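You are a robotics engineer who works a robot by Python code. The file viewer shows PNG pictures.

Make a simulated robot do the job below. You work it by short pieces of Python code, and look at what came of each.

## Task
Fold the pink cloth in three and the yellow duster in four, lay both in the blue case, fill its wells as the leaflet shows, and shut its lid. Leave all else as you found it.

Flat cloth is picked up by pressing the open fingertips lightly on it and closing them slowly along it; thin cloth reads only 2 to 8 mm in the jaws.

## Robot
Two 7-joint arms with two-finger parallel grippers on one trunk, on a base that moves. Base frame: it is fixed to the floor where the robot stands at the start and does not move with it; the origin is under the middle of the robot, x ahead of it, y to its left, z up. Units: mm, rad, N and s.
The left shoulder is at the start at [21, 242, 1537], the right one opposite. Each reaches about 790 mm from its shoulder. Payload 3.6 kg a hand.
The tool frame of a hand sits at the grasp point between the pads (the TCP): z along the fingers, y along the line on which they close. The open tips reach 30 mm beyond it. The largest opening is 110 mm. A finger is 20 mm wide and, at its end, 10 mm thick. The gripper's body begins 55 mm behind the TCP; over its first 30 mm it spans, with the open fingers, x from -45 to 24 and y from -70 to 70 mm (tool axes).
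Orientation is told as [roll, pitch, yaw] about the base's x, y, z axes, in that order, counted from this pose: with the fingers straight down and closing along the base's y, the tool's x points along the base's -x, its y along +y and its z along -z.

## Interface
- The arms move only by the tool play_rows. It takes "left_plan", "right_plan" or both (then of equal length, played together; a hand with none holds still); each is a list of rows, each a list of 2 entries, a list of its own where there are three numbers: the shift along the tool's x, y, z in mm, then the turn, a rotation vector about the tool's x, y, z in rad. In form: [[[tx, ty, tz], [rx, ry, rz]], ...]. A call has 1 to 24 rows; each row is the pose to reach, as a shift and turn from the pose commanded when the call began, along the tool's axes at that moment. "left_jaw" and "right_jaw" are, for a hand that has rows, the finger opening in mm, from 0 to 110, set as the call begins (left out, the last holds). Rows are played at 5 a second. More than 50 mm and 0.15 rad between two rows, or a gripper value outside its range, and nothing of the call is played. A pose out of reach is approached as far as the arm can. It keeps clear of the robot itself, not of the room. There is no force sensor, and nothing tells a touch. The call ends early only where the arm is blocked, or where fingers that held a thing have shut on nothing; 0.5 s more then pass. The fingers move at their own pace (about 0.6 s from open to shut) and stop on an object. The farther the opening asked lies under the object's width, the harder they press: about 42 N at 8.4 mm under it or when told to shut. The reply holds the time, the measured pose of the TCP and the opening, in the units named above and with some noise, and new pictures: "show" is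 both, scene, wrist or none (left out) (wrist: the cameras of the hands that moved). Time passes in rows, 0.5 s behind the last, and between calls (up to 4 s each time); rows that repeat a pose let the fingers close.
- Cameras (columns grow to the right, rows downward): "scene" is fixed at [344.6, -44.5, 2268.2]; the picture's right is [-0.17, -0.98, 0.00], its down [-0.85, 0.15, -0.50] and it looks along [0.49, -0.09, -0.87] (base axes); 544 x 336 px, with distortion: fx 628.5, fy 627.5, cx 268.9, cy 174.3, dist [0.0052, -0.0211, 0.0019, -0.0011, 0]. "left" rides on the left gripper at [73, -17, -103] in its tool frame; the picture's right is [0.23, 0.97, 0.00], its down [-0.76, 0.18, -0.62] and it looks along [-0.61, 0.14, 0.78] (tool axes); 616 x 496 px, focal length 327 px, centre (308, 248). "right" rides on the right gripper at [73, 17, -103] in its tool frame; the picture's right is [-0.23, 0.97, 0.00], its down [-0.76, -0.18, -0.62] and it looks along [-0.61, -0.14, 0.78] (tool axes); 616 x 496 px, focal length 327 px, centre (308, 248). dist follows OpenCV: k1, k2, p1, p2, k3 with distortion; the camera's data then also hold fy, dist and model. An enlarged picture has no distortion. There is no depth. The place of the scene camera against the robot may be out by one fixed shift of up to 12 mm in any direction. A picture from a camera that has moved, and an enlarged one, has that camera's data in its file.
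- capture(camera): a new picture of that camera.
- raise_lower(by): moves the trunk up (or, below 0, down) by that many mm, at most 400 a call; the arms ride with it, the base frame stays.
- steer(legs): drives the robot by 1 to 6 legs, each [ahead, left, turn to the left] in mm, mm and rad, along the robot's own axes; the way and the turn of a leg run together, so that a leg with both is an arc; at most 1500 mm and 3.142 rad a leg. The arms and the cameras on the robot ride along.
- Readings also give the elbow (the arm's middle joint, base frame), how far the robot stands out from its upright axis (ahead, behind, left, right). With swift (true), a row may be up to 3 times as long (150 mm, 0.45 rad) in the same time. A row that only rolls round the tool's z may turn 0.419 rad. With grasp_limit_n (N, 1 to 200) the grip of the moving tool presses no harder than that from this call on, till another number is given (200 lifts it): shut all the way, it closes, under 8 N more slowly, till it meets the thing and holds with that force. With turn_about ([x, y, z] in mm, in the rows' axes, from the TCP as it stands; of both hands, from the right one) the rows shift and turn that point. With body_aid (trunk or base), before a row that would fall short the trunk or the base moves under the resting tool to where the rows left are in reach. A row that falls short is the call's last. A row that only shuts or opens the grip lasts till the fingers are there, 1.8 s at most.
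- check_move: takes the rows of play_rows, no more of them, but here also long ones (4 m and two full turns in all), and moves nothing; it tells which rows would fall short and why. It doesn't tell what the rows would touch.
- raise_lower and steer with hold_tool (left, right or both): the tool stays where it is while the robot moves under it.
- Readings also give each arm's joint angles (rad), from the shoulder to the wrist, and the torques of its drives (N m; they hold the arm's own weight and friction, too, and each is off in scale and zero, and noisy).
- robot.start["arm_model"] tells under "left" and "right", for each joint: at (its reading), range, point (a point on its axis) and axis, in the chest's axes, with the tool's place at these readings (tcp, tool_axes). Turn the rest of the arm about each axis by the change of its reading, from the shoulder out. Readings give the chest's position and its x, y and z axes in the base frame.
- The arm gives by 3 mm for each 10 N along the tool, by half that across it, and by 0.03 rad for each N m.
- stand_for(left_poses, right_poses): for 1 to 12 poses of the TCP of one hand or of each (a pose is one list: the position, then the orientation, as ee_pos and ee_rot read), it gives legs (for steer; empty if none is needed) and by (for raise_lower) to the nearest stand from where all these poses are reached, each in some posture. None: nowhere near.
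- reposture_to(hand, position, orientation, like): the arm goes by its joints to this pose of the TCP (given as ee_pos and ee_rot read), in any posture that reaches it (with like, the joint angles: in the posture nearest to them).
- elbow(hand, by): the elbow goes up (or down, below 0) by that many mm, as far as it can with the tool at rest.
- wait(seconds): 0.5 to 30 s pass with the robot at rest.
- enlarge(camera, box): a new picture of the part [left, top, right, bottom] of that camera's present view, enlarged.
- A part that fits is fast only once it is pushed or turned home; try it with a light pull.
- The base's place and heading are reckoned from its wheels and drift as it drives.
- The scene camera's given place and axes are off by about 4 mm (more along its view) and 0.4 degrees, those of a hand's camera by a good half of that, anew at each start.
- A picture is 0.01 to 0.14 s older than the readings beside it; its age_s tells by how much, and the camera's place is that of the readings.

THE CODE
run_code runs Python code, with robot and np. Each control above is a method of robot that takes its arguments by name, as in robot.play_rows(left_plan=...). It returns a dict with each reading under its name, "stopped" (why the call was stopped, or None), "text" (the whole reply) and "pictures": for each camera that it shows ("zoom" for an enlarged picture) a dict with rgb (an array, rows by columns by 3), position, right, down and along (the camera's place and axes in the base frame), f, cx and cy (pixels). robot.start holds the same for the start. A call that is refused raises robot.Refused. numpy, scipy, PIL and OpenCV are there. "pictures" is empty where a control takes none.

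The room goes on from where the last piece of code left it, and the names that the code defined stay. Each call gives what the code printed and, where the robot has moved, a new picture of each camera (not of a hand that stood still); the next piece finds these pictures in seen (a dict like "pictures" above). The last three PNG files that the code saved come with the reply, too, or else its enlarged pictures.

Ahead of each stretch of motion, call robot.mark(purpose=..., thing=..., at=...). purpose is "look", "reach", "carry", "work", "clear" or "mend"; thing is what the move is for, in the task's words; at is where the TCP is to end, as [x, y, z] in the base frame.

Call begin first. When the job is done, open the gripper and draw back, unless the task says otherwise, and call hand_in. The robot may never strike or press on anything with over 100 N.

Request:
begin()

```text
The code runs in /workdir/runs/start0.
time_s: 0.0
left_ee_pos: [352.1, 239.7, 1070.6]
left_ee_rot: [-0.009, 0.004, 0.002]
left_opening: 110.0
left_joint angles: [0.051, 0.016, -0.016, 1.742, 0.833, -2.25, 0.831]
left_joint torques: [7.58, -0.08, 0.16, 6.37, 0.06, 0.07, 0.02]
left_elbow: [64.9, 245.9, 1227.0]
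right_ee_pos: [364.0, -242.8, 1071.5]
right_ee_rot: [-0.007, -0.004, -0.003]
right_opening: 110.0
right_joint angles: [0.087, -0.08, 0.075, 1.707, 2.253, 2.225, 2.264]
right_joint torques: [8.82, -0.54, -0.72, 5.98, 0.03, 0.08, -0.01]
right_elbow: [75.9, -219.0, 1229.0]
trunk travel left (down, up): [-650.0, 113.0]
robot x, y, heading: [1.6, -0.7, 0.001]
stands out: [420.0, 310.0, 310.0, 310.0]
chest position: [1.5, 0.1, 1536.7]
chest axes: [[1.0, 0.0, -0.0032], [0.0, 1.0, 0.0], [0.0032, 0.0, 1.0]]
at 0 s; pictures: scene, right, left
```

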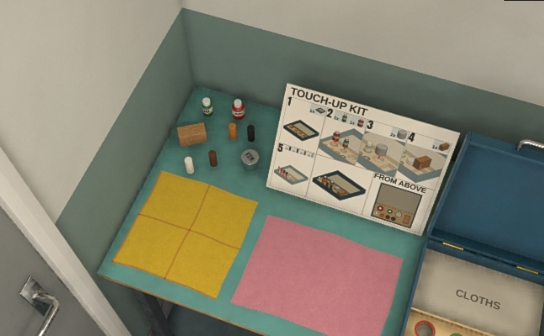

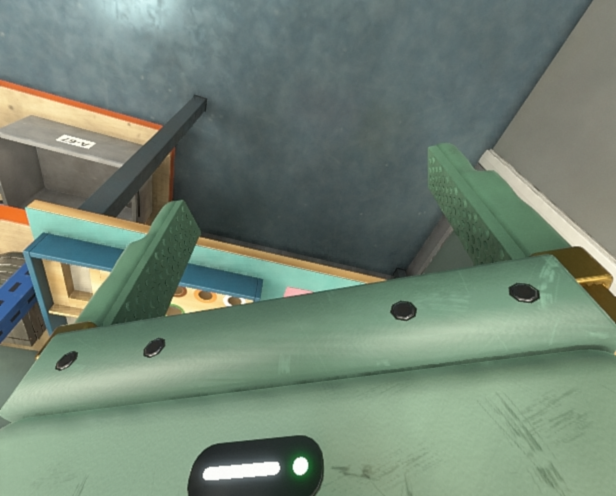

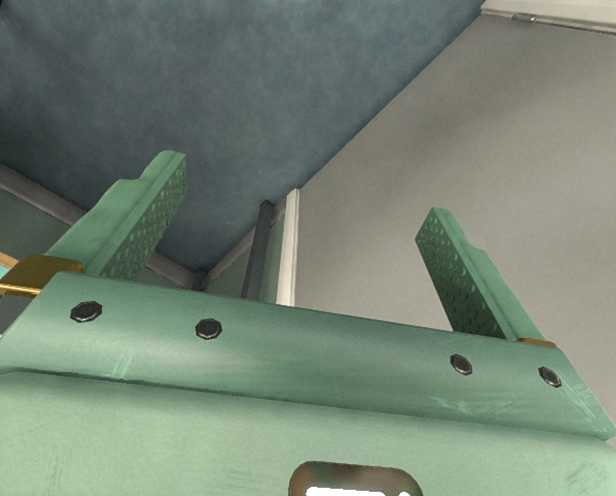

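```python
print({k:v for k,v in robot.start.items() if k not in('pictures','text')})
import PIL.Image as I
for k,p in robot.start['pictures'].items(): print(k,{a:b for a,b in p.items() if a!='rgb'})
def zoom(cam,box,name):
    r=robot.enlarge(camera=cam,box=box)
    p=r['pictures']['zoom']
    I.fromarray(p['rgb']).save(name)
    return p
z1=zoom('scene',[260,75,465,240],'z1.png')
z2=zoom('scene',[165,85,275,185],'z2.png')
z3=zoom('scene',[390,120,544,336],'z3.png')
print(z1['rgb'].shape,{a:b for a,b in z1.items() if a!='rgb'})
```

```text
{'stopped': None, 'time_s': 0.0, 'left_ee_pos': [352.1, 239.7, 1070.6], 'left_ee_rot': [-0.009, 0.004, 0.002], 'left_opening': 110.0, 'left_joint angles': [0.051, 0.016, -0.016, 1.742, 0.833, -2.25, 0.831], 'left_joint torques': [7.58, -0.08, 0.16, 6.37, 0.06, 0.07, 0.02], 'left_elbow': [64.9, 245.9, 1227.0], 'right_ee_pos': [364.0, -242.8, 1071.5], 'right_ee_rot': [-0.007, -0.004, -0.003], 'right_opening': 110.0, 'right_joint angles': [0.087, -0.08, 0.075, 1.707, 2.253, 2.225, 2.264], 'right_joint torques': [8.82, -0.54, -0.72, 5.98, 0.03, 0.08, -0.01], 'right_elbow': [75.9, -219.0, 1229.0], 'trunk travel left (down, up)': [-650.0, 113.0], 'robot x, y, heading': [1.6, -0.7, 0.001], 'stands out': [420.0, 310.0, 310.0, 310.0], 'chest position': [1.5, 0.1, 1536.7], 'chest axes': [[1.0, 0.0, -0.0032], [0.0, 1.0, 0.0], [0.0032, 0.0, 1.0]], 'arm_model': {'left': {'at': [0.05131, 0.01571, -0.01606, 1.74184, 0.83322, -2.2499, 0.83078], 'range': [[-1.15192, 2.96706], [-0.40143, 2.56563], [-2.56563, 2.56563], [0.03491, 2.51327], [-2.86234, 2.86234], [-2.86234, 2.86234], [-3.00197, 3.00197]], 'point': [[19.6, 173.7, 0.3], [19.6, 241.7, 0.3], [24.4, 243.2, -93.2], [64.8, 246.1, -309.8], [161.1, 244.8, -317.9], [352.1, 241.2, -274.8], [352.1, 240.8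, -329.8]], 'axis': [[0.0, -1.0, 0.0], [0.9987, 0.0, 0.0515], [-0.0515, -0.0158, 0.9985], [-0.0152, -0.9997, -0.0166], [-0.9752, 0.0185, -0.2204], [-0.638, -0.5812, 0.5051], [0.0006, 0.0078, 1.0]], 'slides': [False, False, False, False, False, False, False], 'tcp': [352.0, 239.7, -464.8], 'tool_axes': [[-1.0, -0.002, 0.0006], [-0.002, 1.0, -0.0078], [-0.0006, -0.0078, -1.0]]}, 'right': {'at': [0.08674, -0.07959, 0.07487, 1.70676, 2.25374, 2.22582, 2.26369], 'range': [[-1.15192, 2.96706], [-0.40143, 2.56563], [-2.56563, 2.56563], [0.03491, 2.51327], [-2.86234, 2.86234], [-2.86234, 2.86234], [-3.00197, 3.00197]], 'point': [[19.6, -173.7, 0.3], [19.6, -241.7, 0.3], [27.7, -234.3, -92.7], [75.6, -219.1, -307.2], [171.7, -224.9, -315.8], [362.3, -241.4, -273.8], [362.7, -241.8, -328.8]], 'axis': [[0.0, -1.0, 0.0], [-0.9962, 0.0, -0.0869], [0.0867, 0.0796, -0.9931], [-0.0676, -0.994, -0.0856], [0.973, -0.0846, 0.2146], [0.6717, 0.5471, -0.4994], [0.0074, -0.0077, -0.9999]], 'slides': [False, False, False, False, False, False, False], 'tcp': [363.7, -242.9, -463.8], 'tool_axes': [[-1.0, 0.0031, -0.0075], [0.0032, 1.0, -0.0077], [0.0074, -0.0077, -0.9999]]}}}
scene {'position': array([ 344.6,  -44.5, 2268.2]), 'right': array([-0.1745, -0.9847,  0.    ]), 'down': array([-0.8548,  0.1515, -0.4963]), 'along': array([ 0.4887, -0.0866, -0.8681]), 'f': 628.5, 'cx': 268.9, 'cy': 174.3, 'fy': 627.5, 'dist': array([ 0.0052, -0.0211,  0.0019, -0.0011,  0.    ]), 'model': 'radial', 'age_s': 0.039}
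right {'position': array([ 289.2, -224.2, 1173.5]), 'right': array([ 0.2295,  0.9733, -0.0069]), 'down': array([ 0.7591, -0.1746,  0.6272]), 'along': array([ 0.6092, -0.1491, -0.7788]), 'f': 327.3, 'cx': 308.0, 'cy': 248.0, 'age_s': 0.036}
left {'position': array([ 279.6,  222.3, 1174.2]), 'right': array([-0.2302,  0.9732, -0.0067]), 'down': array([0.7638, 0.1849, 0.6184]), 'along': array([ 0.603 ,  0.1373, -0.7858]), 'f': 327.3, 'cx': 308.0, 'cy': 248.0, 'age_s': 0.055}
(333, 544, 3) {'position': array([ 344.6,  -44.5, 2268.2]), 'right': array([-0.1745, -0.9847,  0.    ]), 'down': array([-0.8548,  0.1515, -0.4963]), 'along': array([ 0.4887, -0.0866, -0.8681]), 'f': 1264.2, 'cx': 83.4, 'cy': 200.5, 'age_s': 0.039}
at 0 s; pictures: z1.png, z2.png, z3.png
```

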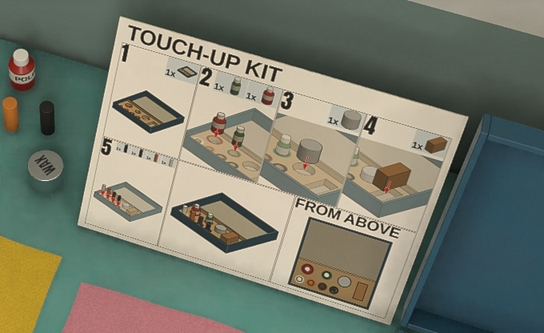

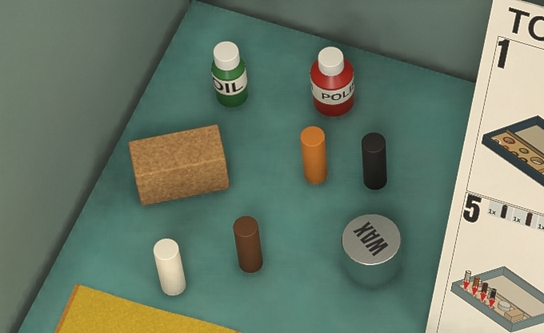

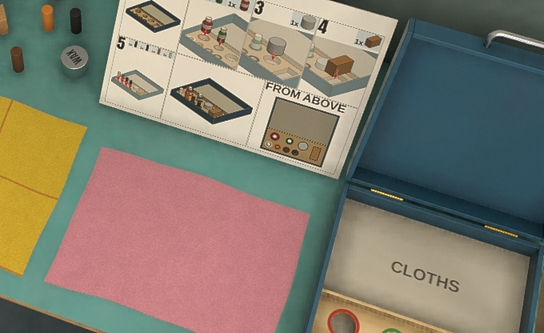

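```python
z1=zoom('scene',[362,172,432,232],'z1.png')
z2=zoom('scene',[270,138,375,215],'z2.png')
z3=zoom('scene',[315,100,455,185],'z3.png')
```

```text
at 0 s; pictures: z1.png, z2.png, z3.png
```

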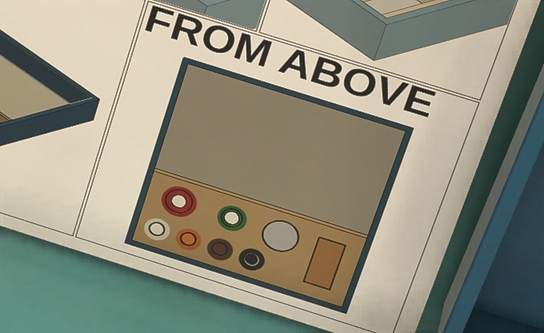

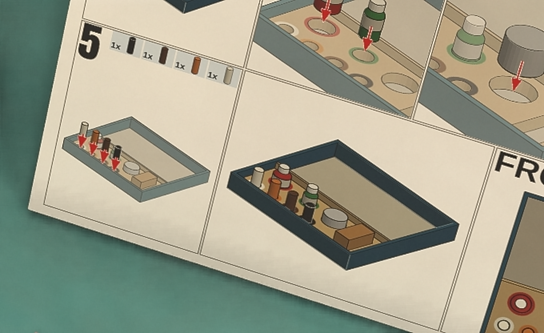

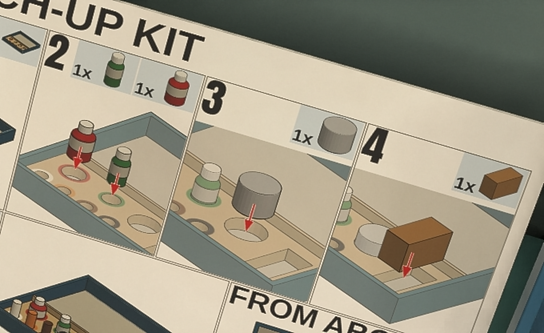

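```python
import cv2
from scipy.spatial.transform import Rotation as Rot
np.set_printoptions(precision=1,suppress=True)
def ray(p,u,v):
    if 'dist' in p and p.get('dist') is not None:
        K=np.array([[p['f'],0,p['cx']],[0,p.get('fy',p['f']),p['cy']],[0,0,1]])
        x,y=cv2.undistortPoints(np.array([[[u,v]]],float),K,np.array(p['dist']))[0,0]
    else:
        x=(u-p['cx'])/p['f']; y=(v-p['cy'])/p['f']
    d=np.array(p['along'])+x*np.array(p['right'])+y*np.array(p['down'])
    return np.array(p['position'],float),d/np.linalg.norm(d)
def onz(p,u,v,z):
    o,d=ray(p,u,v); return o+d*(z-o[2])/d[2]
def proj(p,X):
    X=np.array(X,float)-p['position']
    c=np.array([X@p['right'],X@p['down'],X@p['along']])
    if 'dist' in p and p.get('dist') is not None:
        K=np.array([[p['f'],0,p['cx']],[0,p.get('fy',p['f']),p['cy']],[0,0,1]])
        return cv2.projectPoints(c[None],np.zeros(3),np.zeros(3),K,np.array(p['dist']))[0][0,0]
    return np.array([p['cx']+p['f']*c[0]/c[2],p['cy']+p['f']*c[1]/c[2]])
def tri(*obs):
    A=np.zeros((3,3));b=np.zeros(3)
    rs=[ray(*o) for o in obs]
    for o,d in rs:
        M=np.eye(3)-np.outer(d,d);A+=M;b+=M@o
    X=np.linalg.solve(A,b)
    return X,[round(float(np.linalg.norm(np.cross(X-o,d))),1) for o,d in rs]
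S0=robot.start['pictures']['scene'];R0=robot.start['pictures']['right']
z1=zoom('scene',[85,200,305,336],'z1.png')
z2=zoom('right',[0,170,310,420],'z2.png')
z3=zoom('right',[180,220,430,330],'z3.png')
for z in (700,750,800,850,900):
    print(z,onz(S0,98,273,z),onz(S0,255,335,z),onz(R0,28,203,z),onz(R0,390,280,z))
```

```text
700 [1011.   294.4  700. ] [776.5 -85.8 700. ] [ 459.2 -752.   700. ] [ 777.  -173.1  700. ]
750 [989.7 283.6 750. ] [762.7 -84.5 750. ] [ 441.3 -696.3  750. ] [ 725.5 -178.5  750. ]
800 [968.5 272.8 800. ] [748.9 -83.1 800. ] [ 423.3 -640.6  800. ] [ 674.  -183.9  800. ]
850 [947.2 262.  850. ] [735.2 -81.8 850. ] [ 405.4 -584.8  850. ] [ 622.5 -189.3  850. ]
900 [926.  251.2 900. ] [721.4 -80.5 900. ] [ 387.4 -529.1  900. ] [ 571.  -194.7  900. ]
at 0 s; pictures: z1.png, z2.png, z3.png
```

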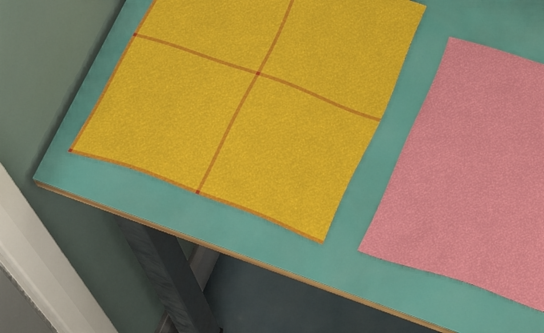

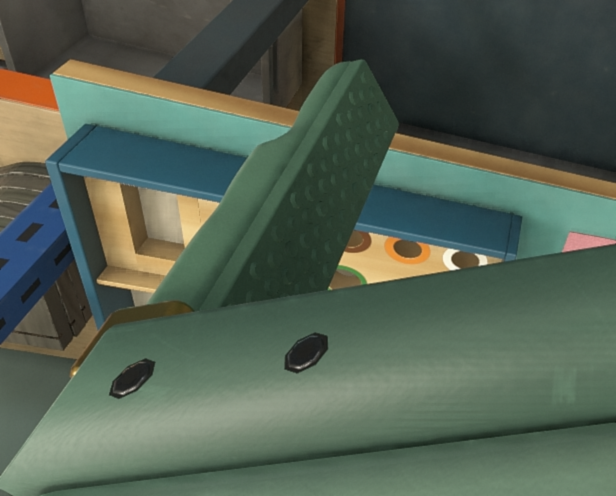

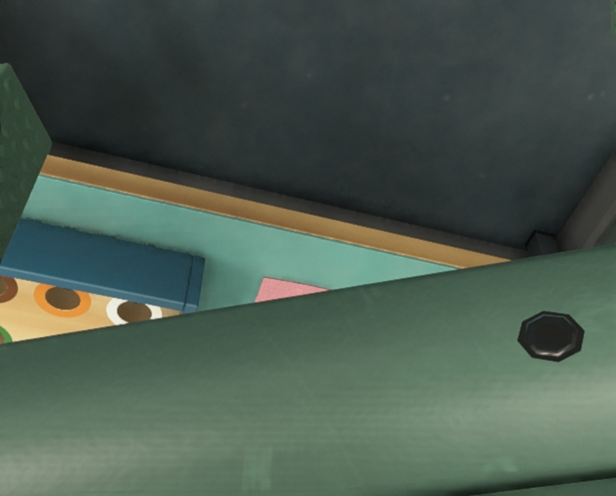

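```python
Zt=780
a=onz(S0,98,273,Zt);b=onz(S0,255,335,Zt)
d=(a-b)[:2];d/=np.linalg.norm(d);V=d;U=np.array([d[1],-d[0]])
print(U*1000,V*1000,np.arctan2(U[1],U[0])*57.3)
def T(X): return np.array([X[:2]@U,X[:2]@V,X[2]])
for n,(u,v) in dict(tFL=(98,273),tBL=(194,88),yFL=(113.5,261),yFR=(216,297.5),yBR=(257,202.5),yBL=(162,171),pFL=(231,301),pBL=(267,215),pBR=(403,258),pR=(381,335),
  oil=(207,115),pol=(238,117),wax=(250,165),white=(190,172),brown=(214,165),orange=(233,139),black=(251,141),cork=(193,142),leafL=(266,187),leafR=(420,236)).items():
    print(n,onz(S0,u,v,Zt),T(onz(S0,u,v,Zt)))
for n,(u,v) in dict(tFR=(26,208),edge=(365,279),pFR=(286.5,289),caseFR=(43,233.5),caseFL=(263,280)).items():
    print(n,onz(R0,u,v,Zt),T(onz(R0,u,v,Zt)))
# top-down rectified map
def rect(p,u0,u1,v0,v1,z,s=1.0):
    uu,vv=np.meshgrid(np.arange(u1,u0,-1/s),np.arange(v1,v0,-1/s),indexing='ij')
    X=np.stack([uu*U[0]+vv*V[0],uu*U[1]+vv*V[1],np.full_like(uu,z)],-1)-p['position']
    c=X@np.array([p['right'],p['down'],p['along']]).T
    mx=(p['cx']+p['f']*c[...,0]/c[...,2]).astype(np.float32);my=(p['cy']+p['f']*c[...,1]/c[...,2]).astype(np.float32)
    return cv2.remap(p['rgb'],mx,my,cv2.INTER_CUBIC)
I.fromarray(rect(S0,550.,1400.,-450.,900.,Zt,0.8)).save('m.png')
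```

```text
[ 851.1 -525. ] [525.  851.1] -31.67069741249644
tFL [977.  277.1 780. ] [686.  748.8 780. ]
tBL [1511.5  -26.1  780. ] [1300.1  771.3  780. ]
yFL [1002.4  237.3  780. ] [728.6 728.2 780. ]
yFR [862.3  -4.7 780. ] [736.3 448.7 780. ]
yBR [1102.7 -146.7  780. ] [1015.6  454.1  780. ]
yBL [1243.7   93.   780. ] [1009.7  732.1  780. ]
pFL [847.  -39.6 780. ] [741.7 411.  780. ]
pBL [1061.7 -166.5  780. ] [991.  415.7 780. ]
pBR [ 882.4 -485.   780. ] [1005.6   50.5  780. ]
pR [ 702.1 -378.7  780. ] [796.4  46.3 780. ]
oil [1407.9  -51.7  780. ] [1225.4  695.2  780. ]
pol [1385.3 -138.6  780. ] [1251.8  609.3  780. ]
wax [1220.5 -146.9  780. ] [1115.9  515.7  780. ]
white [1227.2   18.   780. ] [1035.   659.6  780. ]
brown [1237.8  -49.4  780. ] [1079.5  607.8  780. ]
orange [1313.1 -113.4  780. ] [1177.1  592.9  780. ]
black [1297.6 -162.2  780. ] [1189.6  543.2  780. ]
cork [1322.8   -1.3  780. ] [1126.5  693.4  780. ]
leafL [1144.9 -178.4  780. ] [1068.   449.2  780. ]
leafR [ 933.5 -545.3  780. ] [1080.8   26.   780. ]
tFR [ 436.8 -671.8  780. ] [ 724.5 -342.5  780. ]
edge [ 683.  -222.1  780. ] [697.9 169.5 780. ]
pFR [ 676.8 -356.3  780. ] [763.   52.1 780. ]
caseFR [ 480.7 -680.8  780. ] [ 766.5 -327.1  780. ]
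caseFL [ 647.2 -388.9  780. ] [755.    8.7 780. ]
at 0 s; pictures: m.png
```

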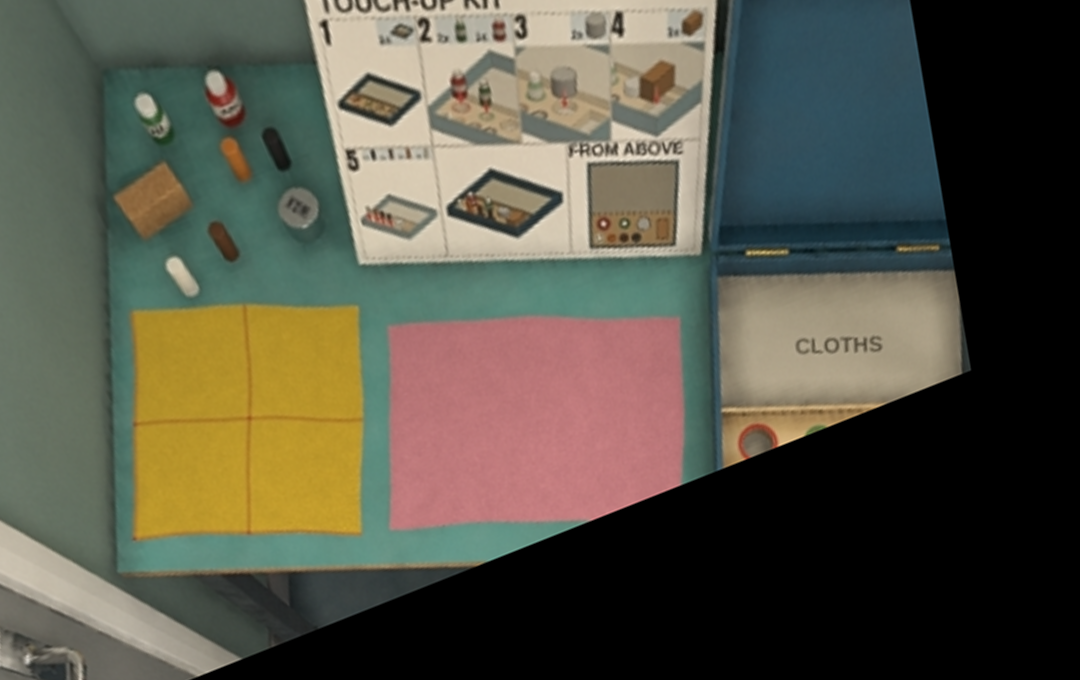

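```python
TH=np.arctan2(U[1],U[0])
def B(u,v,z): return [float(u*U[0]+v*V[0]),float(u*U[1]+v*V[1]),float(z)]
def P(u,v,z,yaw=0,pitch=0,roll=0): return B(u,v,z)+[roll,pitch,float(TH+yaw)]
def sf(l=None,r=None):
    kw={}
    if l: kw['left_poses']=l
    if r: kw['right_poses']=r
    try:
        x=robot.stand_for(**kw); print(x['text'] if isinstance(x,dict) and 'text' in x else x)
    except Exception as e: print('ERR',e)
sf([P(980,410,810),P(980,170,810)],[P(760,410,810),P(760,170,810)])
sf([P(1250,609,850)])
sf([P(1250,609,850,pitch=-0.6)])
sf([P(1250,609,850,pitch=-0.6),P(850,-50,850,pitch=-0.6,yaw=-0.5)])
sf(None,[P(1250,609,850,pitch=-0.6,yaw=0.5),P(850,-50,850,pitch=-0.6)])
sf([P(1000,720,810),P(740,720,810)],[P(1000,460,810),P(740,460,810)])
print([m for m in dir(robot) if not m.startswith('_')])
```

```text
legs: [[450.0, 0.0, 0.0], [0.0, 0.0, -0.524]]
by: -600.0
legs: [[675.0, 0.0, 0.0], [0.0, 0.0, -1.047]]
by: -400.0
legs: [[675.0, -75.0, 0.0], [0.0, 0.0, -0.524]]
by: -400.0
legs: [[600.0, -75.0, 0.0], [0.0, 0.0, -1.047]]
by: -400.0
legs: [[675.0, 0.0, 0.0], [0.0, 0.0, 0.262]]
by: -400.0
legs: [[600.0, 0.0, 0.0], [0.0, 0.0, -0.262]]
by: -400.0
['Refused', 'start']
at 0 s; pictures: scene
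```

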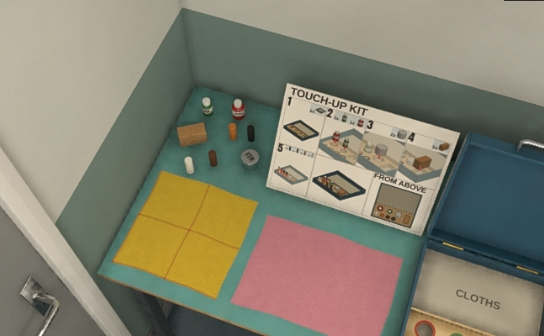

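```python
ZA=zoom('scene',[170,90,270,152],'z1.png')
ZB=zoom('scene',[170,120,270,182],'z2.png')
ZC=zoom('scene',[395,220,544,336],'z3.png')
for n,z in (('A',ZA),('B',ZB),('C',ZC)): print(n,z['f'],z['cx'],z['cy'])
def onv(p,u,v,vv):
    o,d=ray(p,u,v); return o+d*(vv-o[:2]@V)/(d[:2]@V)
for n,(u,v) in dict(frame1=(0,172),frame2=(132,335),fr3=(0,215),fr4=(100,335),handle=(36,290),h2=(52,305),h3=(33,335)).items():
    print(n,T(onv(S0,u,v,770)),T(onv(S0,u,v,710)))
sf([P(1450,300,850)])
sf([P(1150,300,850)])
sf([P(1050,300,850)])
sf([P(950,300,850)])
```

```text
A 3365.9 533.7 452.2
B 3365.9 533.7 291.2
C 1801.4 -276.7 -130.7
frame1 [ 648.1  770.  1334. ] [ 616.3  710.  1423.4]
frame2 [678.9 770.  211. ] [644.2 710.  407.9]
fr3 [ 599.2  770.  1259.2] [ 572.2  710.  1355.8]
fr4 [596.7 770.  488.3] [569.9 710.  658.6]
handle [553.7 770.  982.6] [ 531.   710.  1105.6]
h2 [556.5 770.  873.5] [ 533.5  710.  1007. ]
h3 [480.6 770.  880.1] [ 464.9  710.  1012.9]
legs: None
by: None
legs: [[450.0, -225.0, 0.0], [0.0, 0.0, -1.047]]
by: -400.0
legs: [[525.0, -225.0, 0.0], [0.0, 0.0, -0.262]]
by: -400.0
legs: [[450.0, -300.0, 0.0]]
by: -400.0
at 0 s; pictures: scene, z1.png, z2.png, z3.png
```

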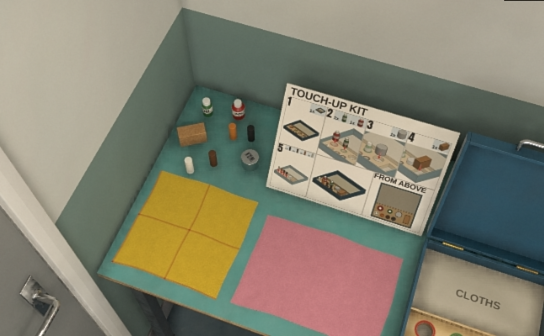

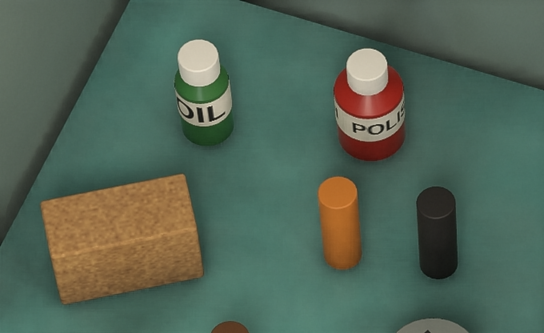

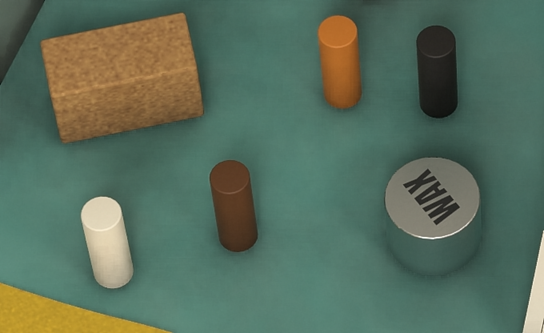

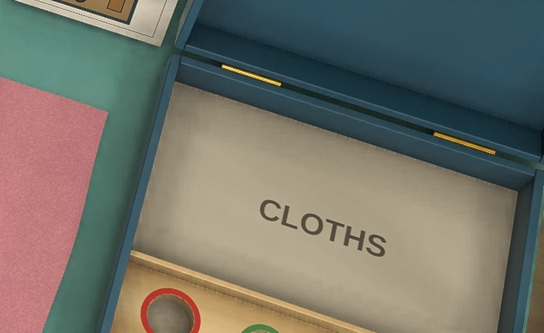

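```python
def sf(l=None,r=None):
    kw={}
    if l: kw['left_poses']=l
    if r: kw['right_poses']=r
    x=robot.stand_for(**kw)
    if x['legs'] is None: print('None');return
    s=np.array(last['robot x, y, heading'],float)
    for a,b,t in x['legs']:
        c,sn=np.cos(s[2]),np.sin(s[2]); s=s+[a*c-b*sn,a*sn+b*c,t]
    print(x['legs'],x['by'],'-> u,v',T(s)[:2],'rel head',round((s[2]-TH)*57.3))
last=robot.start
for v in (1000,1100,1200,1300): sf([P(200,v,900)])
for u in (1200,1250,1300,1350): sf([P(u,300,850)])
for u in (1200,1250,1300,1350): sf([P(u,0,850)])
for u in (700,900,1000,1100,1200,1300,1400): sf([P(-u,0,850,yaw=np.pi)])
AM=robot.start['arm_model']
def fk(h,q):
    m=AM[h];R=np.eye(3);t=np.zeros(3);pts=[];axs=[]
    for i in range(7):
        p=R@np.array(m['point'][i])+t;a=R@np.array(m['axis'][i]);a/=np.linalg.norm(a)
        pts.append(p);axs.append(a)
        Q=Rot.from_rotvec(a*(q[i]-m['at'][i])).as_matrix()
        R=Q@R;t=Q@(t-p)+p
    return R@np.array(m['tcp'])+t,R@np.array(m['tool_axes']).T,np.array(pts),np.array(axs)
print(fk('left',np.zeros(7)))
```

```text
[[225.0, 225.0, 0.0]] -400.0 -> u,v [ 74.8 309.9] rel head 32
[[300.0, 300.0, 0.0]] -400.0 -> u,v [ 99.1 413.2] rel head 32
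[[375.0, 300.0, 0.0]] -500.0 -> u,v [162.9 452.6] rel head 32
[[375.0, 300.0, 0.0]] -600.0 -> u,v [162.9 452.6] rel head 32
[[525.0, -300.0, 0.0], [0.0, 0.0, -1.047]] -300.0 -> u,v [606.   21.1] rel head -28
[[600.0, -150.0, 0.0], [0.0, 0.0, -1.047]] -400.0 -> u,v [591.  188.2] rel head -28
[[675.0, 0.0, 0.0], [0.0, 0.0, -1.571]] -400.0 -> u,v [575.9 355.2] rel head -58
[[675.0, 0.0, 0.0], [0.0, 0.0, -1.571]] -400.0 -> u,v [575.9 355.2] rel head -58
[[375.0, -300.0, 0.0], [0.0, 0.0, -1.571]] -400.0 -> u,v [478.5 -57.7] rel head -58
[[450.0, -300.0, 0.0], [0.0, 0.0, -1.571]] -400.0 -> u,v [542.2 -18.3] rel head -58
[[525.0, -300.0, 0.0], [0.0, 0.0, -1.571]] -300.0 -> u,v [606.   21.1] rel head -58
[[525.0, -300.0, 0.0], [0.0, 0.0, -1.571]] -300.0 -> u,v [606.   21.1] rel head -58
[[-150.0, -75.0, 0.0], [0.0, 0.0, 0.524]] -300.0 -> u,v [ -86.4 -142.4] rel head 62
[[-375.0, -150.0, 0.0], [0.0, 0.0, 1.047]] -400.0 -> u,v [-238.4 -324.5] rel head 92
None
[[-1200.0, 900.0, 0.0], [0.0, 0.0, -1.047]] -300.0 -> u,v [-1492.2   134.7] rel head -28
[[-1200.0, 900.0, 0.0], [0.0, 0.0, -1.047]] -300.0 -> u,v [-1492.2   134.7] rel head -28
[[-1200.0, 900.0, 0.0], [0.0, 0.0, -1.047]] -300.0 -> u,v [-1492.2   134.7] rel head -28
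[[-1200.0, 975.0, 0.0], [0.0, 0.0, -1.047]] -300.0 -> u,v [-1531.7   198.5] rel head -28
(array([  19.7,  241.8, -789.7]), array([[-1., -0.,  0.],
       [-0.,  1.,  0.],
       [-0.,  0., -1.]]), array([[  19.6,  173.7,    0.3],
       [  19.6,  241.7,    0.3],
       [  19.6,  241.7,  -93.3],
       [  48.8,  241.7, -311.7],
       [  19.7,  241.7, -403.9],
       [  19.7,  241.8, -599.7],
       [  19.7,  241.8, -654.7]]), array([[ 0. , -1. ,  0. ],
       [ 1. ,  0. ,  0. ],
       [-0. , -0. ,  1. ],
       [ 0. , -1. , -0. ],
       [-0. , -0. ,  1. ],
       [-0. , -0.9,  0.5],
       [-0. , -0. ,  1. ]]))
at 0 s; pictures: scene
```

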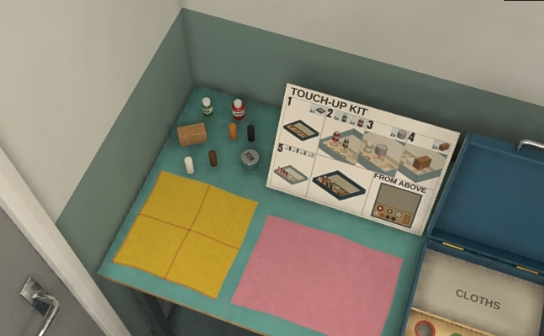

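```python
from scipy.optimize import least_squares
D0=np.diag([-1.,1,-1])
def Rz(a): return Rot.from_euler('z',a).as_matrix()
def Ry(a): return Rot.from_euler('y',a).as_matrix()
def Rx(a): return Rot.from_euler('x',a).as_matrix()
def rpy2R(r): return Rot.from_euler('xyz',r).as_matrix()@D0
def R2rpy(R): return Rot.from_matrix(R@D0).as_euler('xyz')
def ikstep(h,q,p,R,ew=None,it=40):
    m=AM[h];rg=np.array(m['range']);q=np.array(q,float)
    s=1 if h=='left' else -1
    for k in range(it):
        t,Rt,pts,ax=fk(h,q)
        e=np.r_[(p-t)/300,Rot.from_matrix(R@Rt.T).as_rotvec()]
        J=np.vstack([np.cross(ax,t-pts).T/300,ax.T])
        Ji=J.T@np.linalg.inv(J@J.T+1e-4*np.eye(6))
        dq=Ji@e
        if ew is not None and k<it-6:
            Je=np.cross(ax,pts[3]-pts).T/300;Je[:,3:]=0
            dq+=(np.eye(7)-Ji@J)@(0.5*Je.T@((ew-pts[3])/300))
        n=np.abs(dq).max()
        if n>0.4:dq*=0.4/n
        q=np.clip(q+dq,rg[:,0]+0.02,rg[:,1]-0.02)
        if n<1e-4:break
    t,Rt,pts,ax=fk(h,q)
    return q,np.linalg.norm(p-t),np.linalg.norm(Rot.from_matrix(R@Rt.T).as_rotvec()),pts
def reach(h,stand,zs,uvz,R,q0=None,out=120):
    # desk axes; stand=(u,v,heading)
    Rc=Rz(stand[2]);c=np.array([stand[0],stand[1],zs])
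    s=1 if h=='left' else -1
    p=Rc.T@(np.array(uvz,float)-c)
    ew=np.array([150,s*(242+out),-250.])
    q,ep,er,pts=ikstep(h,AM[h]['at'] if q0 is None else q0,p,Rc.T@R,ew)
    return q,ep,er,(Rc@pts.T).T+c
np.set_printoptions(precision=2,suppress=True)
for st in [(450,230,0),(500,230,0),(480,330,-0.4)]:
  for zs in (1237,1137):
    print(st,zs)
    for v in (400,170,60):
        for h,u in (('left',975),('right',770)):
            q,ep,er,pts=reach(h,st,zs,(u,v,810),D0)
            print('  ',h,v,q,round(ep),round(er,2),pts[3].round())
```

```text
(450, 230, 0) 1237
   left 400 [ 0.79  0.15 -0.67  0.93  1.15 -1.87  1.01] 0 0.0 [ 706.  501. 1033.]
   right 400 [ 0.33 -0.38 -0.63  1.03  2.21  2.08  2.98] 143 0.27 [584. 120. 977.]
   left 170 [ 1.06 -0.38 -0.81  0.18  0.89 -1.47  1.04] 57 0.1 [ 726.  336. 1118.]
   right 170 [ 0.23  0.09 -0.72  1.78  2.45  2.41  2.98] 0 0.01 [562. -22. 938.]
   left 60 [ 0.98 -0.28 -0.77  0.45  0.76 -1.7   1.36] 203 0.32 [ 725.  365. 1090.]
   right 60 [ 0.17  0.39 -0.6   1.93  2.72  2.32  2.98] 0 0.0 [ 544. -114.  951.]
(450, 230, 0) 1137
   left 400 [ 0.83  0.19 -0.58  1.2   1.43 -2.33  1.33] 0 0.0 [715. 515. 947.]
   right 400 [ 0.51 -0.38 -0.83  1.24  2.17  2.58  2.98] 92 0.14 [624. 124. 901.]
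   left 170 [ 1.2  -0.38 -0.69  0.25  1.04 -1.75  1.14] 44 0.07 [ 741.  338. 1056.]
   right 170 [ 0.05 -0.38 -0.17  2.03  0.94  2.84  1.56] 135 0.44 [512. 109. 851.]
   left 60 [ 1.13 -0.33 -0.69  0.45  0.94 -1.88  1.42] 171 0.27 [ 741.  353. 1035.]
   right 60 [ 0.16 -0.38  0.17  2.19  0.92  2.84  1.2 ] 127 0.4 [544. 100. 854.]
(500, 230, 0) 1237
   left 400 [ 0.64  0.27 -0.7   1.27  1.25 -2.01  1.21] 0 0.0 [ 719.  536. 1005.]
   right 400 [ 0.16 -0.38 -0.73  1.2   2.1   2.15  2.98] 124 0.28 [586. 122. 962.]
   left 170 [ 0.91 -0.35 -0.89  0.51  1.02 -1.66  1.23] 0 0.0 [ 757.  344. 1077.]
   right 170 [ 0.11  0.13 -0.76  1.93  2.35  2.48  2.98] 0 0.01 [574. -31. 929.]
   left 60 [ 0.93 -0.34 -0.8   0.45  0.83 -1.69  1.38] 155 0.23 [ 762.  347. 1083.]
   right 60 [ 0.02  0.41 -0.59  2.09  2.63  2.36  2.98] 0 0.0 [ 551. -121.  945.]
(500, 230, 0) 1137
   left 400 [ 0.69  0.26 -0.58  1.49  1.6  -2.53  1.58] 0 0.0 [734. 538. 918.]
   right 400 [ 0.41 -0.38 -0.96  1.39  2.04  2.73  2.98] 68 0.11 [646. 127. 886.]
   left 170 [ 0.96 -0.23 -0.9   0.92  1.34 -2.13  1.6 ] 0 0.0 [774. 378. 981.]
   right 170 [-0.15 -0.38 -0.32  2.17  0.96  2.84  1.6 ] 105 0.39 [505. 113. 850.]
   left 60 [ 2.88  2.55  1.27  0.05  2.09 -2.24 -2.98] 1076 2.84 [440. 624. 875.]
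   right 60 [-0.01 -0.38  0.07  2.35  0.88  2.84  1.14] 125 0.45 [546. 102. 847.]
(480, 330, -0.4) 1237
   left 400 [ 0.41  0.42 -0.47  1.53  1.29 -2.13  1.55] 0 0.0 [765. 598. 981.]
   right 400 [ 0.25 -0.38 -1.    1.21  2.37  2.16  2.98] 58 0.1 [537. 194. 970.]
   left 170 [ 0.89 -0.12 -0.8   0.67  1.07 -1.74  1.5 ] 0 0.0 [ 802.  394. 1060.]
   right 170 [ 0.46  0.18 -1.    1.69  2.84  2.23  2.98] 0 0.0 [531.  10. 965.]
   left 60 [ 0.97 -0.28 -0.6   0.45  0.7  -1.67  1.53] 90 0.17 [ 788.  350. 1090.]
   right 60 [ 0.38  0.32 -0.73  1.71  2.84  2.23  2.7 ] 1 0.0 [496. -26. 965.]
(480, 330, -0.4) 1137
   left 400 [ 0.47  0.38 -0.32  1.74  1.81 -2.83  2.07] 0 0.0 [780. 583. 889.]
   right 400 [ 0.54 -0.38 -1.18  1.42  2.42  2.64  2.98] 26 0.04 [599. 170. 903.]
   left 170 [ 0.93 -0.04 -0.77  1.01  1.36 -2.2   1.84] 0 0.0 [822. 414. 969.]
   right 170 [ 0.08 -0.38 -0.22  1.94  0.97  2.84  1.25] 139 0.43 [498. 192. 853.]
   left 60 [ 1.13 -0.31 -0.55  0.45  0.88 -1.88  1.6 ] 67 0.12 [ 802.  337. 1034.]
   right 60 [ 0.52  0.34 -0.69  1.92  2.53  2.82  2.35] 0 0.0 [525. -46. 887.]
at 0 s; pictures: none, as the robot has not moved
```

```python
Z0={h:fk(h,np.zeros(7)) for h in ('left','right')}
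print(Z0['right'][3],Z0['left'][3])
def rv(a,t): return Rot.from_rotvec(np.outer(np.atleast_1d(t),a)).as_matrix()
PSI=np.linspace(-0.6,1.7,24)
def wrap(a): return (a+np.pi)%(2*np.pi)-np.pi
def aik(h,p,R,psi=PSI):
    """chest frame; returns q[2,n,7], elbow[n,3], wrist, margin[2,n]"""
    s=1 if h=='left' else -1
    t0,R0_,pts,ax=Z0[h];S=pts[1];rg=np.array(AM[h]['range'])
    W=p-190*R[:,2];w=W-S;d=np.linalg.norm(w)
    a=np.hypot(29.2,312);b=np.hypot(29.2,288)
    if d>598 or d<150: return None
    q4=np.pi-np.arccos((a*a+b*b-d*d)/(2*a*b))+np.arctan2(29.2,312)+np.arctan2(29.2,288)
    R4=rv([0,-1,0],q4)[0];e0=np.array([29.2,0,-312.]);w0=e0+R4@np.array([-29.2,0,-288.])
    n=w/d;n0=w0/np.linalg.norm(w0);m0=e0-n0*(e0@n0);m0/=np.linalg.norm(m0)
    ref=np.array([-0.3,0,-1.]);m=ref-n*(ref@n);m/=np.linalg.norm(m)
    M=rv(n*s,psi)@m
    F=np.stack([np.tile(n,(len(psi),1)),M,np.cross(n,M)],-1);F0=np.stack([n0,m0,np.cross(n0,m0)],-1)
    R3=F@F0.T
    e=Rot.from_matrix(R3).as_euler('YXZ')
    q1=-e[:,0];q2=e[:,1]*ax[1][0];q3=e[:,2]*ax[2][2]
    Rw=np.transpose(R3@R4,(0,2,1))@(R@R0_.T)
    ca=ax[5][2];c6=(Rw[:,2,2]-ca*ca)/(1-ca*ca)
    out=[];mg=[]
    for sg in (1,-1):
        q6=sg*np.arccos(np.clip(c6,-1,1));R6=rv(ax[5],q6)
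        a5=np.arctan2(Rw[:,1,2],Rw[:,0,2])-np.arctan2(R6[:,1,2],R6[:,0,2])
        R7=np.transpose(rv([0,0,1],a5)@R6,(0,2,1))@Rw
        a7=np.arctan2(R7[:,1,0],R7[:,0,0])
        q=np.stack([q1,np.round(q2,5),q3,np.full_like(q1,q4),wrap(a5*np.sign(ax[4][2])),q6,wrap(a7*np.sign(ax[6][2]))],-1)
        out.append(q);mg.append(np.minimum(q-rg[:,0],rg[:,1]-q).min(1))
    return np.array(out),S+R3@e0,W,np.array(mg)
for h in ('left','right'):
    t,R,pts,ax=fk(h,AM[h]['at']);r=aik(h,t,R,np.array([0.,0.5]));print(r[0],r[1],AM[h]['at'])
    print(fk(h,r[0][0,1])[0],t)
```

```text
[[ 0.   -1.    0.  ]
 [-1.    0.   -0.  ]
 [ 0.    0.   -1.  ]
 [ 0.   -1.   -0.  ]
 [ 0.    0.   -1.  ]
 [ 0.   -0.87 -0.5 ]
 [ 0.    0.   -1.  ]] [[ 0.   -1.    0.  ]
 [ 1.    0.    0.  ]
 [-0.   -0.    1.  ]
 [ 0.   -1.   -0.  ]
 [-0.   -0.    1.  ]
 [-0.   -0.87  0.5 ]
 [-0.   -0.    1.  ]]
[[[ 0.05 -0.   -0.    1.74  2.34  2.25  2.34]
  [ 0.12  0.36 -0.36  1.74  2.8   2.12  2.81]]

 [[ 0.05 -0.   -0.    1.74  0.82 -2.25  0.81]
  [ 0.12  0.36 -0.36  1.74  1.12 -2.12  1.13]]] [[  64.76  241.53 -309.79]
 [  81.28  342.26 -290.01]] [0.05131, 0.01571, -0.01606, 1.74184, 0.83322, -2.2499, 0.83078]
[ 351.99  239.52 -464.76] [ 352.   239.7 -464.8]
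[[[ 0.08 -0.   -0.    1.71  2.34  2.23  2.35]
  [ 0.15  0.36 -0.36  1.71  2.79  2.12  2.8 ]]

 [[ 0.08 -0.   -0.    1.71  0.79 -2.23  0.8 ]
  [ 0.15  0.36 -0.36  1.71  1.11 -2.12  1.12]]] [[  74.86 -241.61 -308.15]
 [  90.7  -340.53 -288.44]] [0.08674, -0.07959, 0.07487, 1.70676, 2.25374, 2.22582, 2.26369]
[ 363.58 -242.9  -463.72] [ 363.7 -242.9 -463.8]
at 0 s; pictures: none, as the robot has not moved
```

```python
def armpts(h,stand,zs,uvz,R,psi=PSI,bow=0):
    Rc=Rz(stand[2]);c=np.array([stand[0],stand[1],zs],float)
    p=Rc.T@(np.array(uvz,float)-c)
    r=aik(h,p,Rc.T@R,psi)
    if r is None: return None
    q,E,W,mg=r
    return q,E@Rc.T+c,Rc@W+c,mg
tt=np.linspace(0,1,6)[None,:,None]
def pair(stand,zs,pl,Rl,pr,Rr):
    A=armpts('left',stand,zs,pl,Rl);Bq=armpts('right',stand,zs,pr,Rr)
    if A is None or Bq is None: return -9
    ml=A[3][1].copy();mr=Bq[3][0].copy()
    ml=np.minimum(ml,(700-A[1][:,1])/300);ml=np.minimum(ml,(A[1][:,2]-850)/300);mr=np.minimum(mr,(Bq[1][:,2]-850)/300)
    def ch(a,p,R):
        f=a[1][:,None,:]*(1-tt)+a[2]*tt
        hd=np.array([p-R[:,2]*k for k in (130,70)]+[p+R@np.array([60,0,-103])])
        return np.concatenate([f,np.tile(hd,(len(f),1,1))],1)
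    a=ch(A,np.array(pl),Rl);b=ch(Bq,np.array(pr),Rr)
    d=np.linalg.norm(a[:,None,:,None]-b[None,:,None,:],axis=-1).min((2,3))
    m=np.minimum(np.minimum(ml[:,None],mr[None,:]),(d-115)/150)
    return m.max()
def foldposes(v0,v1,th):
    s=np.sign(v1-v0)
    return [((v0,810),0),(((v0+v1)/2,910),-s*th*0.5),((v1,825),-s*th)]
import itertools,time
t0=time.time()
for name,v0,v1 in (('leftedge',395,185),('rightedge',70,275)):
  for th in (0,0.4):
    res=[]
    for su,sv,hd,zs in itertools.product((480,540),range(-60,441,60),(-0.9,-0.6,-0.3,0,0.3,0.6,0.9),(1160,1240)):
        for far in ('left','right'):
            if (far=='left' and hd>0) or (far=='right' and hd<0): continue
            m=9
            for (v,z),ro in foldposes(v0,v1,th):
                R=Rx(ro)@D0
                Rf=Rx(ro)@Rz((-1 if far=='left' else 1)*np.pi/2)@D0
                Rn=Rx(ro)@Rz((1 if far=='left' else -1)*np.pi/2)@D0
                f=(965,v,z);n=(785,v,z)
                m=min(m,pair((su,sv,hd),zs,f,Rf,n,Rn) if far=='left' else pair((su,sv,hd),zs,n,Rn,f,Rf))
                if m<-0.3:break
            res.append((round(m,2),su,sv,hd,zs,far))
    res.sort(reverse=True);print(name,th,res[:6],time.time()-t0)
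```

```text
leftedge 0 [(np.float64(0.27), 540, 120, 0.6, 1240, 'right'), (np.float64(0.27), 540, 120, 0.6, 1160, 'right'), (np.float64(0.27), 480, 120, 0.6, 1160, 'right'), (np.float64(0.25), 540, 240, 0.3, 1240, 'right'), (np.float64(0.23), 540, 240, 0.3, 1160, 'right'), (np.float64(0.23), 540, 60, 0.9, 1240, 'right')] 1.3214764595031738
leftedge 0.4 [(np.float64(0.18), 540, 120, 0.6, 1240, 'right'), (np.float64(0.17), 540, 180, 0.3, 1160, 'right'), (np.float64(0.15), 540, 420, -0.6, 1160, 'left'), (np.float64(0.14), 540, 120, 0.6, 1160, 'right'), (np.float64(0.14), 540, 0, 0.9, 1160, 'right'), (np.float64(0.13), 540, 60, 0.9, 1240, 'right')] 2.3572542667388916
rightedge 0 [(np.float64(0.36), 540, 360, -0.6, 1160, 'left'), (np.float64(0.31), 540, 420, -0.9, 1160, 'left'), (np.float64(0.29), 540, 420, -0.9, 1240, 'left'), (np.float64(0.28), 480, 0, 0.6, 1160, 'right'), (np.float64(0.27), 540, 240, -0.3, 1160, 'left'), (np.float64(0.26), 540, 120, 0.3, 1240, 'right')] 3.774050235748291
rightedge 0.4 [(np.float64(0.21), 540, 60, 0.6, 1160, 'right'), (np.float64(0.17), 540, 420, -0.9, 1240, 'left'), (np.float64(0.17), 540, 0, 0.9, 1240, 'right'), (np.float64(0.15), 540, 420, -0.9, 1160, 'left'), (np.float64(0.15), 540, 0, 0.9, 1160, 'right'), (np.float64(0.11), 540, 120, 0.3, 1160, 'right')] 4.974683523178101
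at 0 s; pictures: none, as the robot has not moved
```

```python
ZY=zoom('scene',[80,165,300,301],'z1.png')
ZP=zoom('scene',[215,205,425,336],'z2.png')
ZE=zoom('scene',[150,160,262,229],'z3.png')
print(ZY['f'],ZY['cx'],ZY['cy'],ZP['f'],ZP['cx'],ZP['cy'])
def search(folds,grid,th,yawf,uf=965,un=785):
    res=[]
    for su,sv,hd,zs in grid:
        far='left' if hd<0 else 'right'
        m=9
        for v0,v1 in folds:
            for (v,z),ro in foldposes(v0,v1,th):
                Rl=Rx(ro)@Rz(yawf[0])@D0;Rr=Rx(ro)@Rz(yawf[1])@D0
                f=(uf,v,z);n=(un,v,z)
                m=min(m,pair((su,sv,hd),zs,f,Rl,n,Rr) if far=='left' else pair((su,sv,hd),zs,n,Rl,f,Rr))
                if m<-0.3:break
        res.append((round(float(m),2),su,sv,hd,zs))
    res.sort(reverse=True);return res[:5]
g=list(itertools.product((520,560),range(240,441,40),(-0.9,-0.75,-0.6,-0.45,-0.3),(1140,1190,1240)))+list(itertools.product((520,560),range(0,241,40),(0.9,0.75,0.6,0.45,0.3),(1140,1190,1240)))
for th in (0,0.4):
    for yw in ((-np.pi/2,np.pi/2),(0,0),(-np.pi/2,-np.pi/2),(np.pi/2,np.pi/2)):
        print(th,np.round(yw,1),search([(395,185),(70,275)],g,th,yw))
```

```text
1536.2 464.5 22.9 1596.4 142.0 -77.9
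0 [-1.6  1.6] [(0.19, 560, 40, 0.75, 1190), (0.18, 560, 80, 0.6, 1190), (0.17, 560, 80, 0.6, 1140), (0.17, 560, 40, 0.75, 1140), (0.15, 560, 440, -0.9, 1240)]
0 [0 0] [(0.05, 560, 440, -0.75, 1140), (0.05, 560, 440, -0.9, 1240), (0.05, 560, 440, -0.9, 1190), (0.05, 560, 400, -0.6, 1140), (0.05, 560, 400, -0.75, 1240)]
0 [-1.6 -1.6] [(0.21, 560, 40, 0.75, 1190), (0.19, 560, 40, 0.75, 1140), (0.19, 560, 0, 0.9, 1140), (0.18, 560, 80, 0.6, 1190), (0.17, 560, 80, 0.6, 1140)]
0 [1.6 1.6] [(0.17, 560, 80, 0.6, 1140), (0.15, 560, 440, -0.9, 1240), (0.15, 560, 400, -0.75, 1240), (0.14, 560, 440, -0.75, 1140), (0.14, 560, 440, -0.9, 1190)]
0.4 [-1.6  1.6] [(0.18, 560, 80, 0.6, 1190), (0.17, 560, 80, 0.6, 1140), (0.15, 560, 440, -0.9, 1240), (0.15, 560, 400, -0.75, 1240), (0.15, 560, 120, 0.45, 1140)]
0.4 [0 0] [(0.05, 560, 440, -0.75, 1140), (0.05, 560, 440, -0.9, 1240), (0.05, 560, 440, -0.9, 1190), (0.05, 560, 400, -0.75, 1240), (0.05, 560, 400, -0.75, 1190)]
0.4 [-1.6 -1.6] [(0.21, 560, 40, 0.75, 1190), (0.19, 560, 40, 0.75, 1140), (0.19, 560, 0, 0.9, 1140), (0.18, 560, 80, 0.6, 1190), (0.17, 560, 80, 0.6, 1140)]
0.4 [1.6 1.6] [(0.18, 560, 80, 0.6, 1190), (0.17, 560, 80, 0.6, 1140), (0.15, 560, 440, -0.9, 1240), (0.15, 560, 400, -0.75, 1240), (0.14, 560, 440, -0.9, 1190)]
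at 0 s; pictures: z1.png, z2.png, z3.png
```

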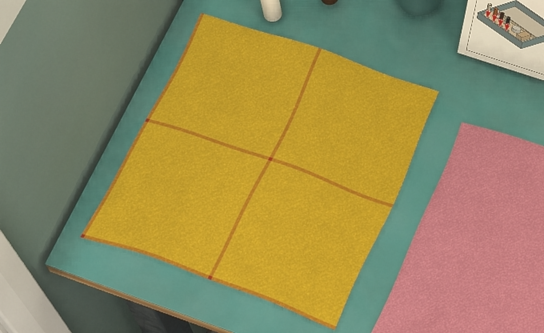

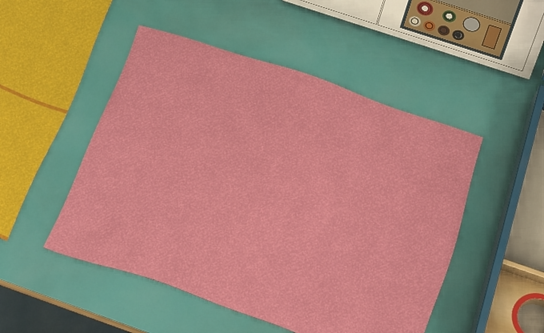

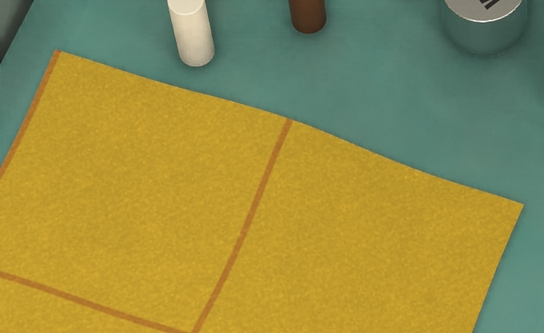

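```python
def show(r,keys=('time_s','stopped','left_ee_pos','left_ee_rot','left_opening','right_ee_pos','right_ee_rot','right_opening','left_elbow','right_elbow','robot x, y, heading','stands out','chest position','chest axes','trunk travel left (down, up)')):
    for k in keys: print(k,r.get(k))
robot.mark(purpose='reach',thing='pink cloth',at=[364,-243,960])
r=robot.raise_lower(by=-110);show(r)
r=robot.raise_lower(by=-200,hold_tool='both');print(r['text']);last=r
```

```text
time_s 1.9
stopped None
left_ee_pos [352.2, 239.0, 961.4]
left_ee_rot [-0.009, 0.004, 0.002]
left_opening 110.0
right_ee_pos [364.0, -243.1, 961.9]
right_ee_rot [-0.007, -0.005, -0.003]
right_opening 110.0
left_elbow [65.8, 245.9, 1115.9]
right_elbow [75.9, -220.0, 1118.0]
robot x, y, heading [1.6, -0.7, 0.001]
stands out [420.0, 310.0, 310.0, 310.0]
chest position [6.4, 0.0, 1426.5]
chest axes [[0.9999, 0.0, -0.0171], [0.0, 1.0, 0.0], [0.0171, 0.0, 0.9999]]
trunk travel left (down, up) [-540.0, 223.0]
time_s: 3.0
left_ee_pos: [352.4, 239.4, 960.7]
left_ee_rot: [-0.009, 0.004, 0.002]
left_opening: 110.0
left_joint angles: [0.072, -0.077, 0.061, 1.881, 0.901, -2.489, 0.895]
left_joint torques: [7.08, -1.37, -0.54, 6.14, -0.02, 0.05, 0.08]
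left_elbow: [72.9, 219.9, 1079.9]
left hand out of reach, approached as far as the arm can: row 1
right_ee_pos: [363.7, -243.2, 961.6]
right_ee_rot: [-0.009, -0.005, -0.003]
right_opening: 110.0
right_joint angles: [0.101, 0.003, -0.005, 1.847, 2.169, 2.475, 2.183]
right_joint torques: [8.99, 0.28, -0.36, 5.76, 0.1, 0.13, 0.05]
right_elbow: [82.1, -242.9, 1080.0]
trunk travel left (down, up): [-503.0, 260.0]
robot x, y, heading: [1.6, -0.7, 0.001]
stands out: [420.0, 310.0, 310.0, 310.0]
chest position: [10.1, -0.3, 1389.7]
chest axes: [[0.9996, 0.0, -0.0272], [0.0, 1.0, 0.0001], [0.0272, -0.0001, 0.9996]]
at 3 s; pictures: scene, right, left
```

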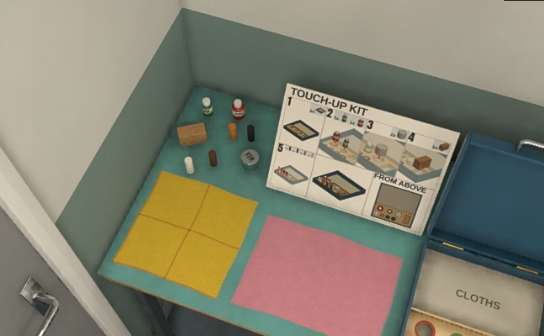

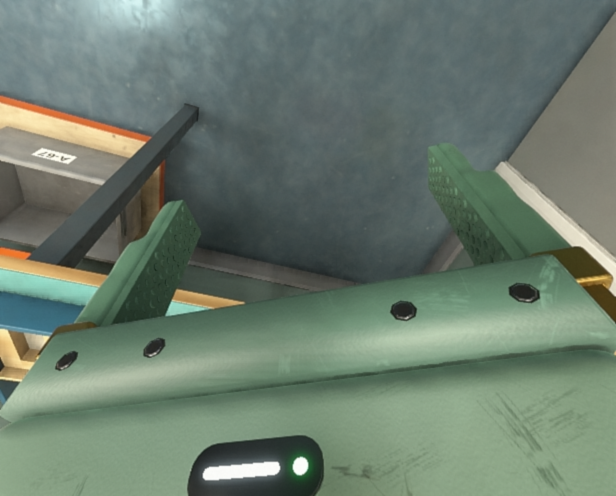

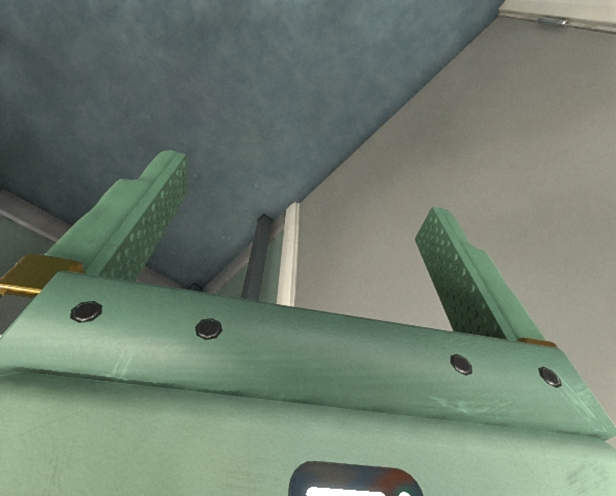

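```python
RT=np.eye(3);RT[:2,0]=U;RT[:2,1]=V   # desk axes -> base
def meas(h,r=None):
    r=r or last
    return RT.T@np.array(r[h+'_ee_pos']),RT.T@rpy2R(r[h+'_ee_rot'])
def row(c,p,R):
    p0,R0=c
    return [list(map(float,R0.T@(np.array(p,float)-p0))),list(map(float,Rot.from_matrix(R0.T@R).as_rotvec()))]
for rows in ([[[0,0,-40*k],[0,0,0]] for k in range(1,6)],[[[-30*k,0,-40*k],[0,0,0]] for k in range(1,6)],[[[-10*k,0,0],[0,0,0.3*k]] for k in range(1,6)]):
    x=robot.check_move(left_plan=rows);print(x['text']);print({k:v for k,v in x.items() if k not in ('text','pictures')})
    x=robot.check_move(right_plan=rows);print(x['text'])
```

```text
every row is in reach
{'stopped': None, 'every row is in reach': ''}
right hand would fall short: row 5 (row 5: joint 5, 6 at its end (1 is at the shoulder); short by 36.0 mm and 0.0 rad; another posture of the arm reaches the last pose; with body_aid the robot looks for a place from which the rows are in reach)
every row is in reach
{'stopped': None, 'every row is in reach': ''}
every row is in reach
every row is in reach
{'stopped': None, 'every row is in reach': ''}
right hand would fall short: row 4, 5 (row 4: the arm would meet the robot's body; short by 9.0 mm and 0.297 rad; another posture of the arm reaches the last pose; with body_aid the robot looks for a place from which the rows are in reach)
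at 3 s; pictures: scene
```

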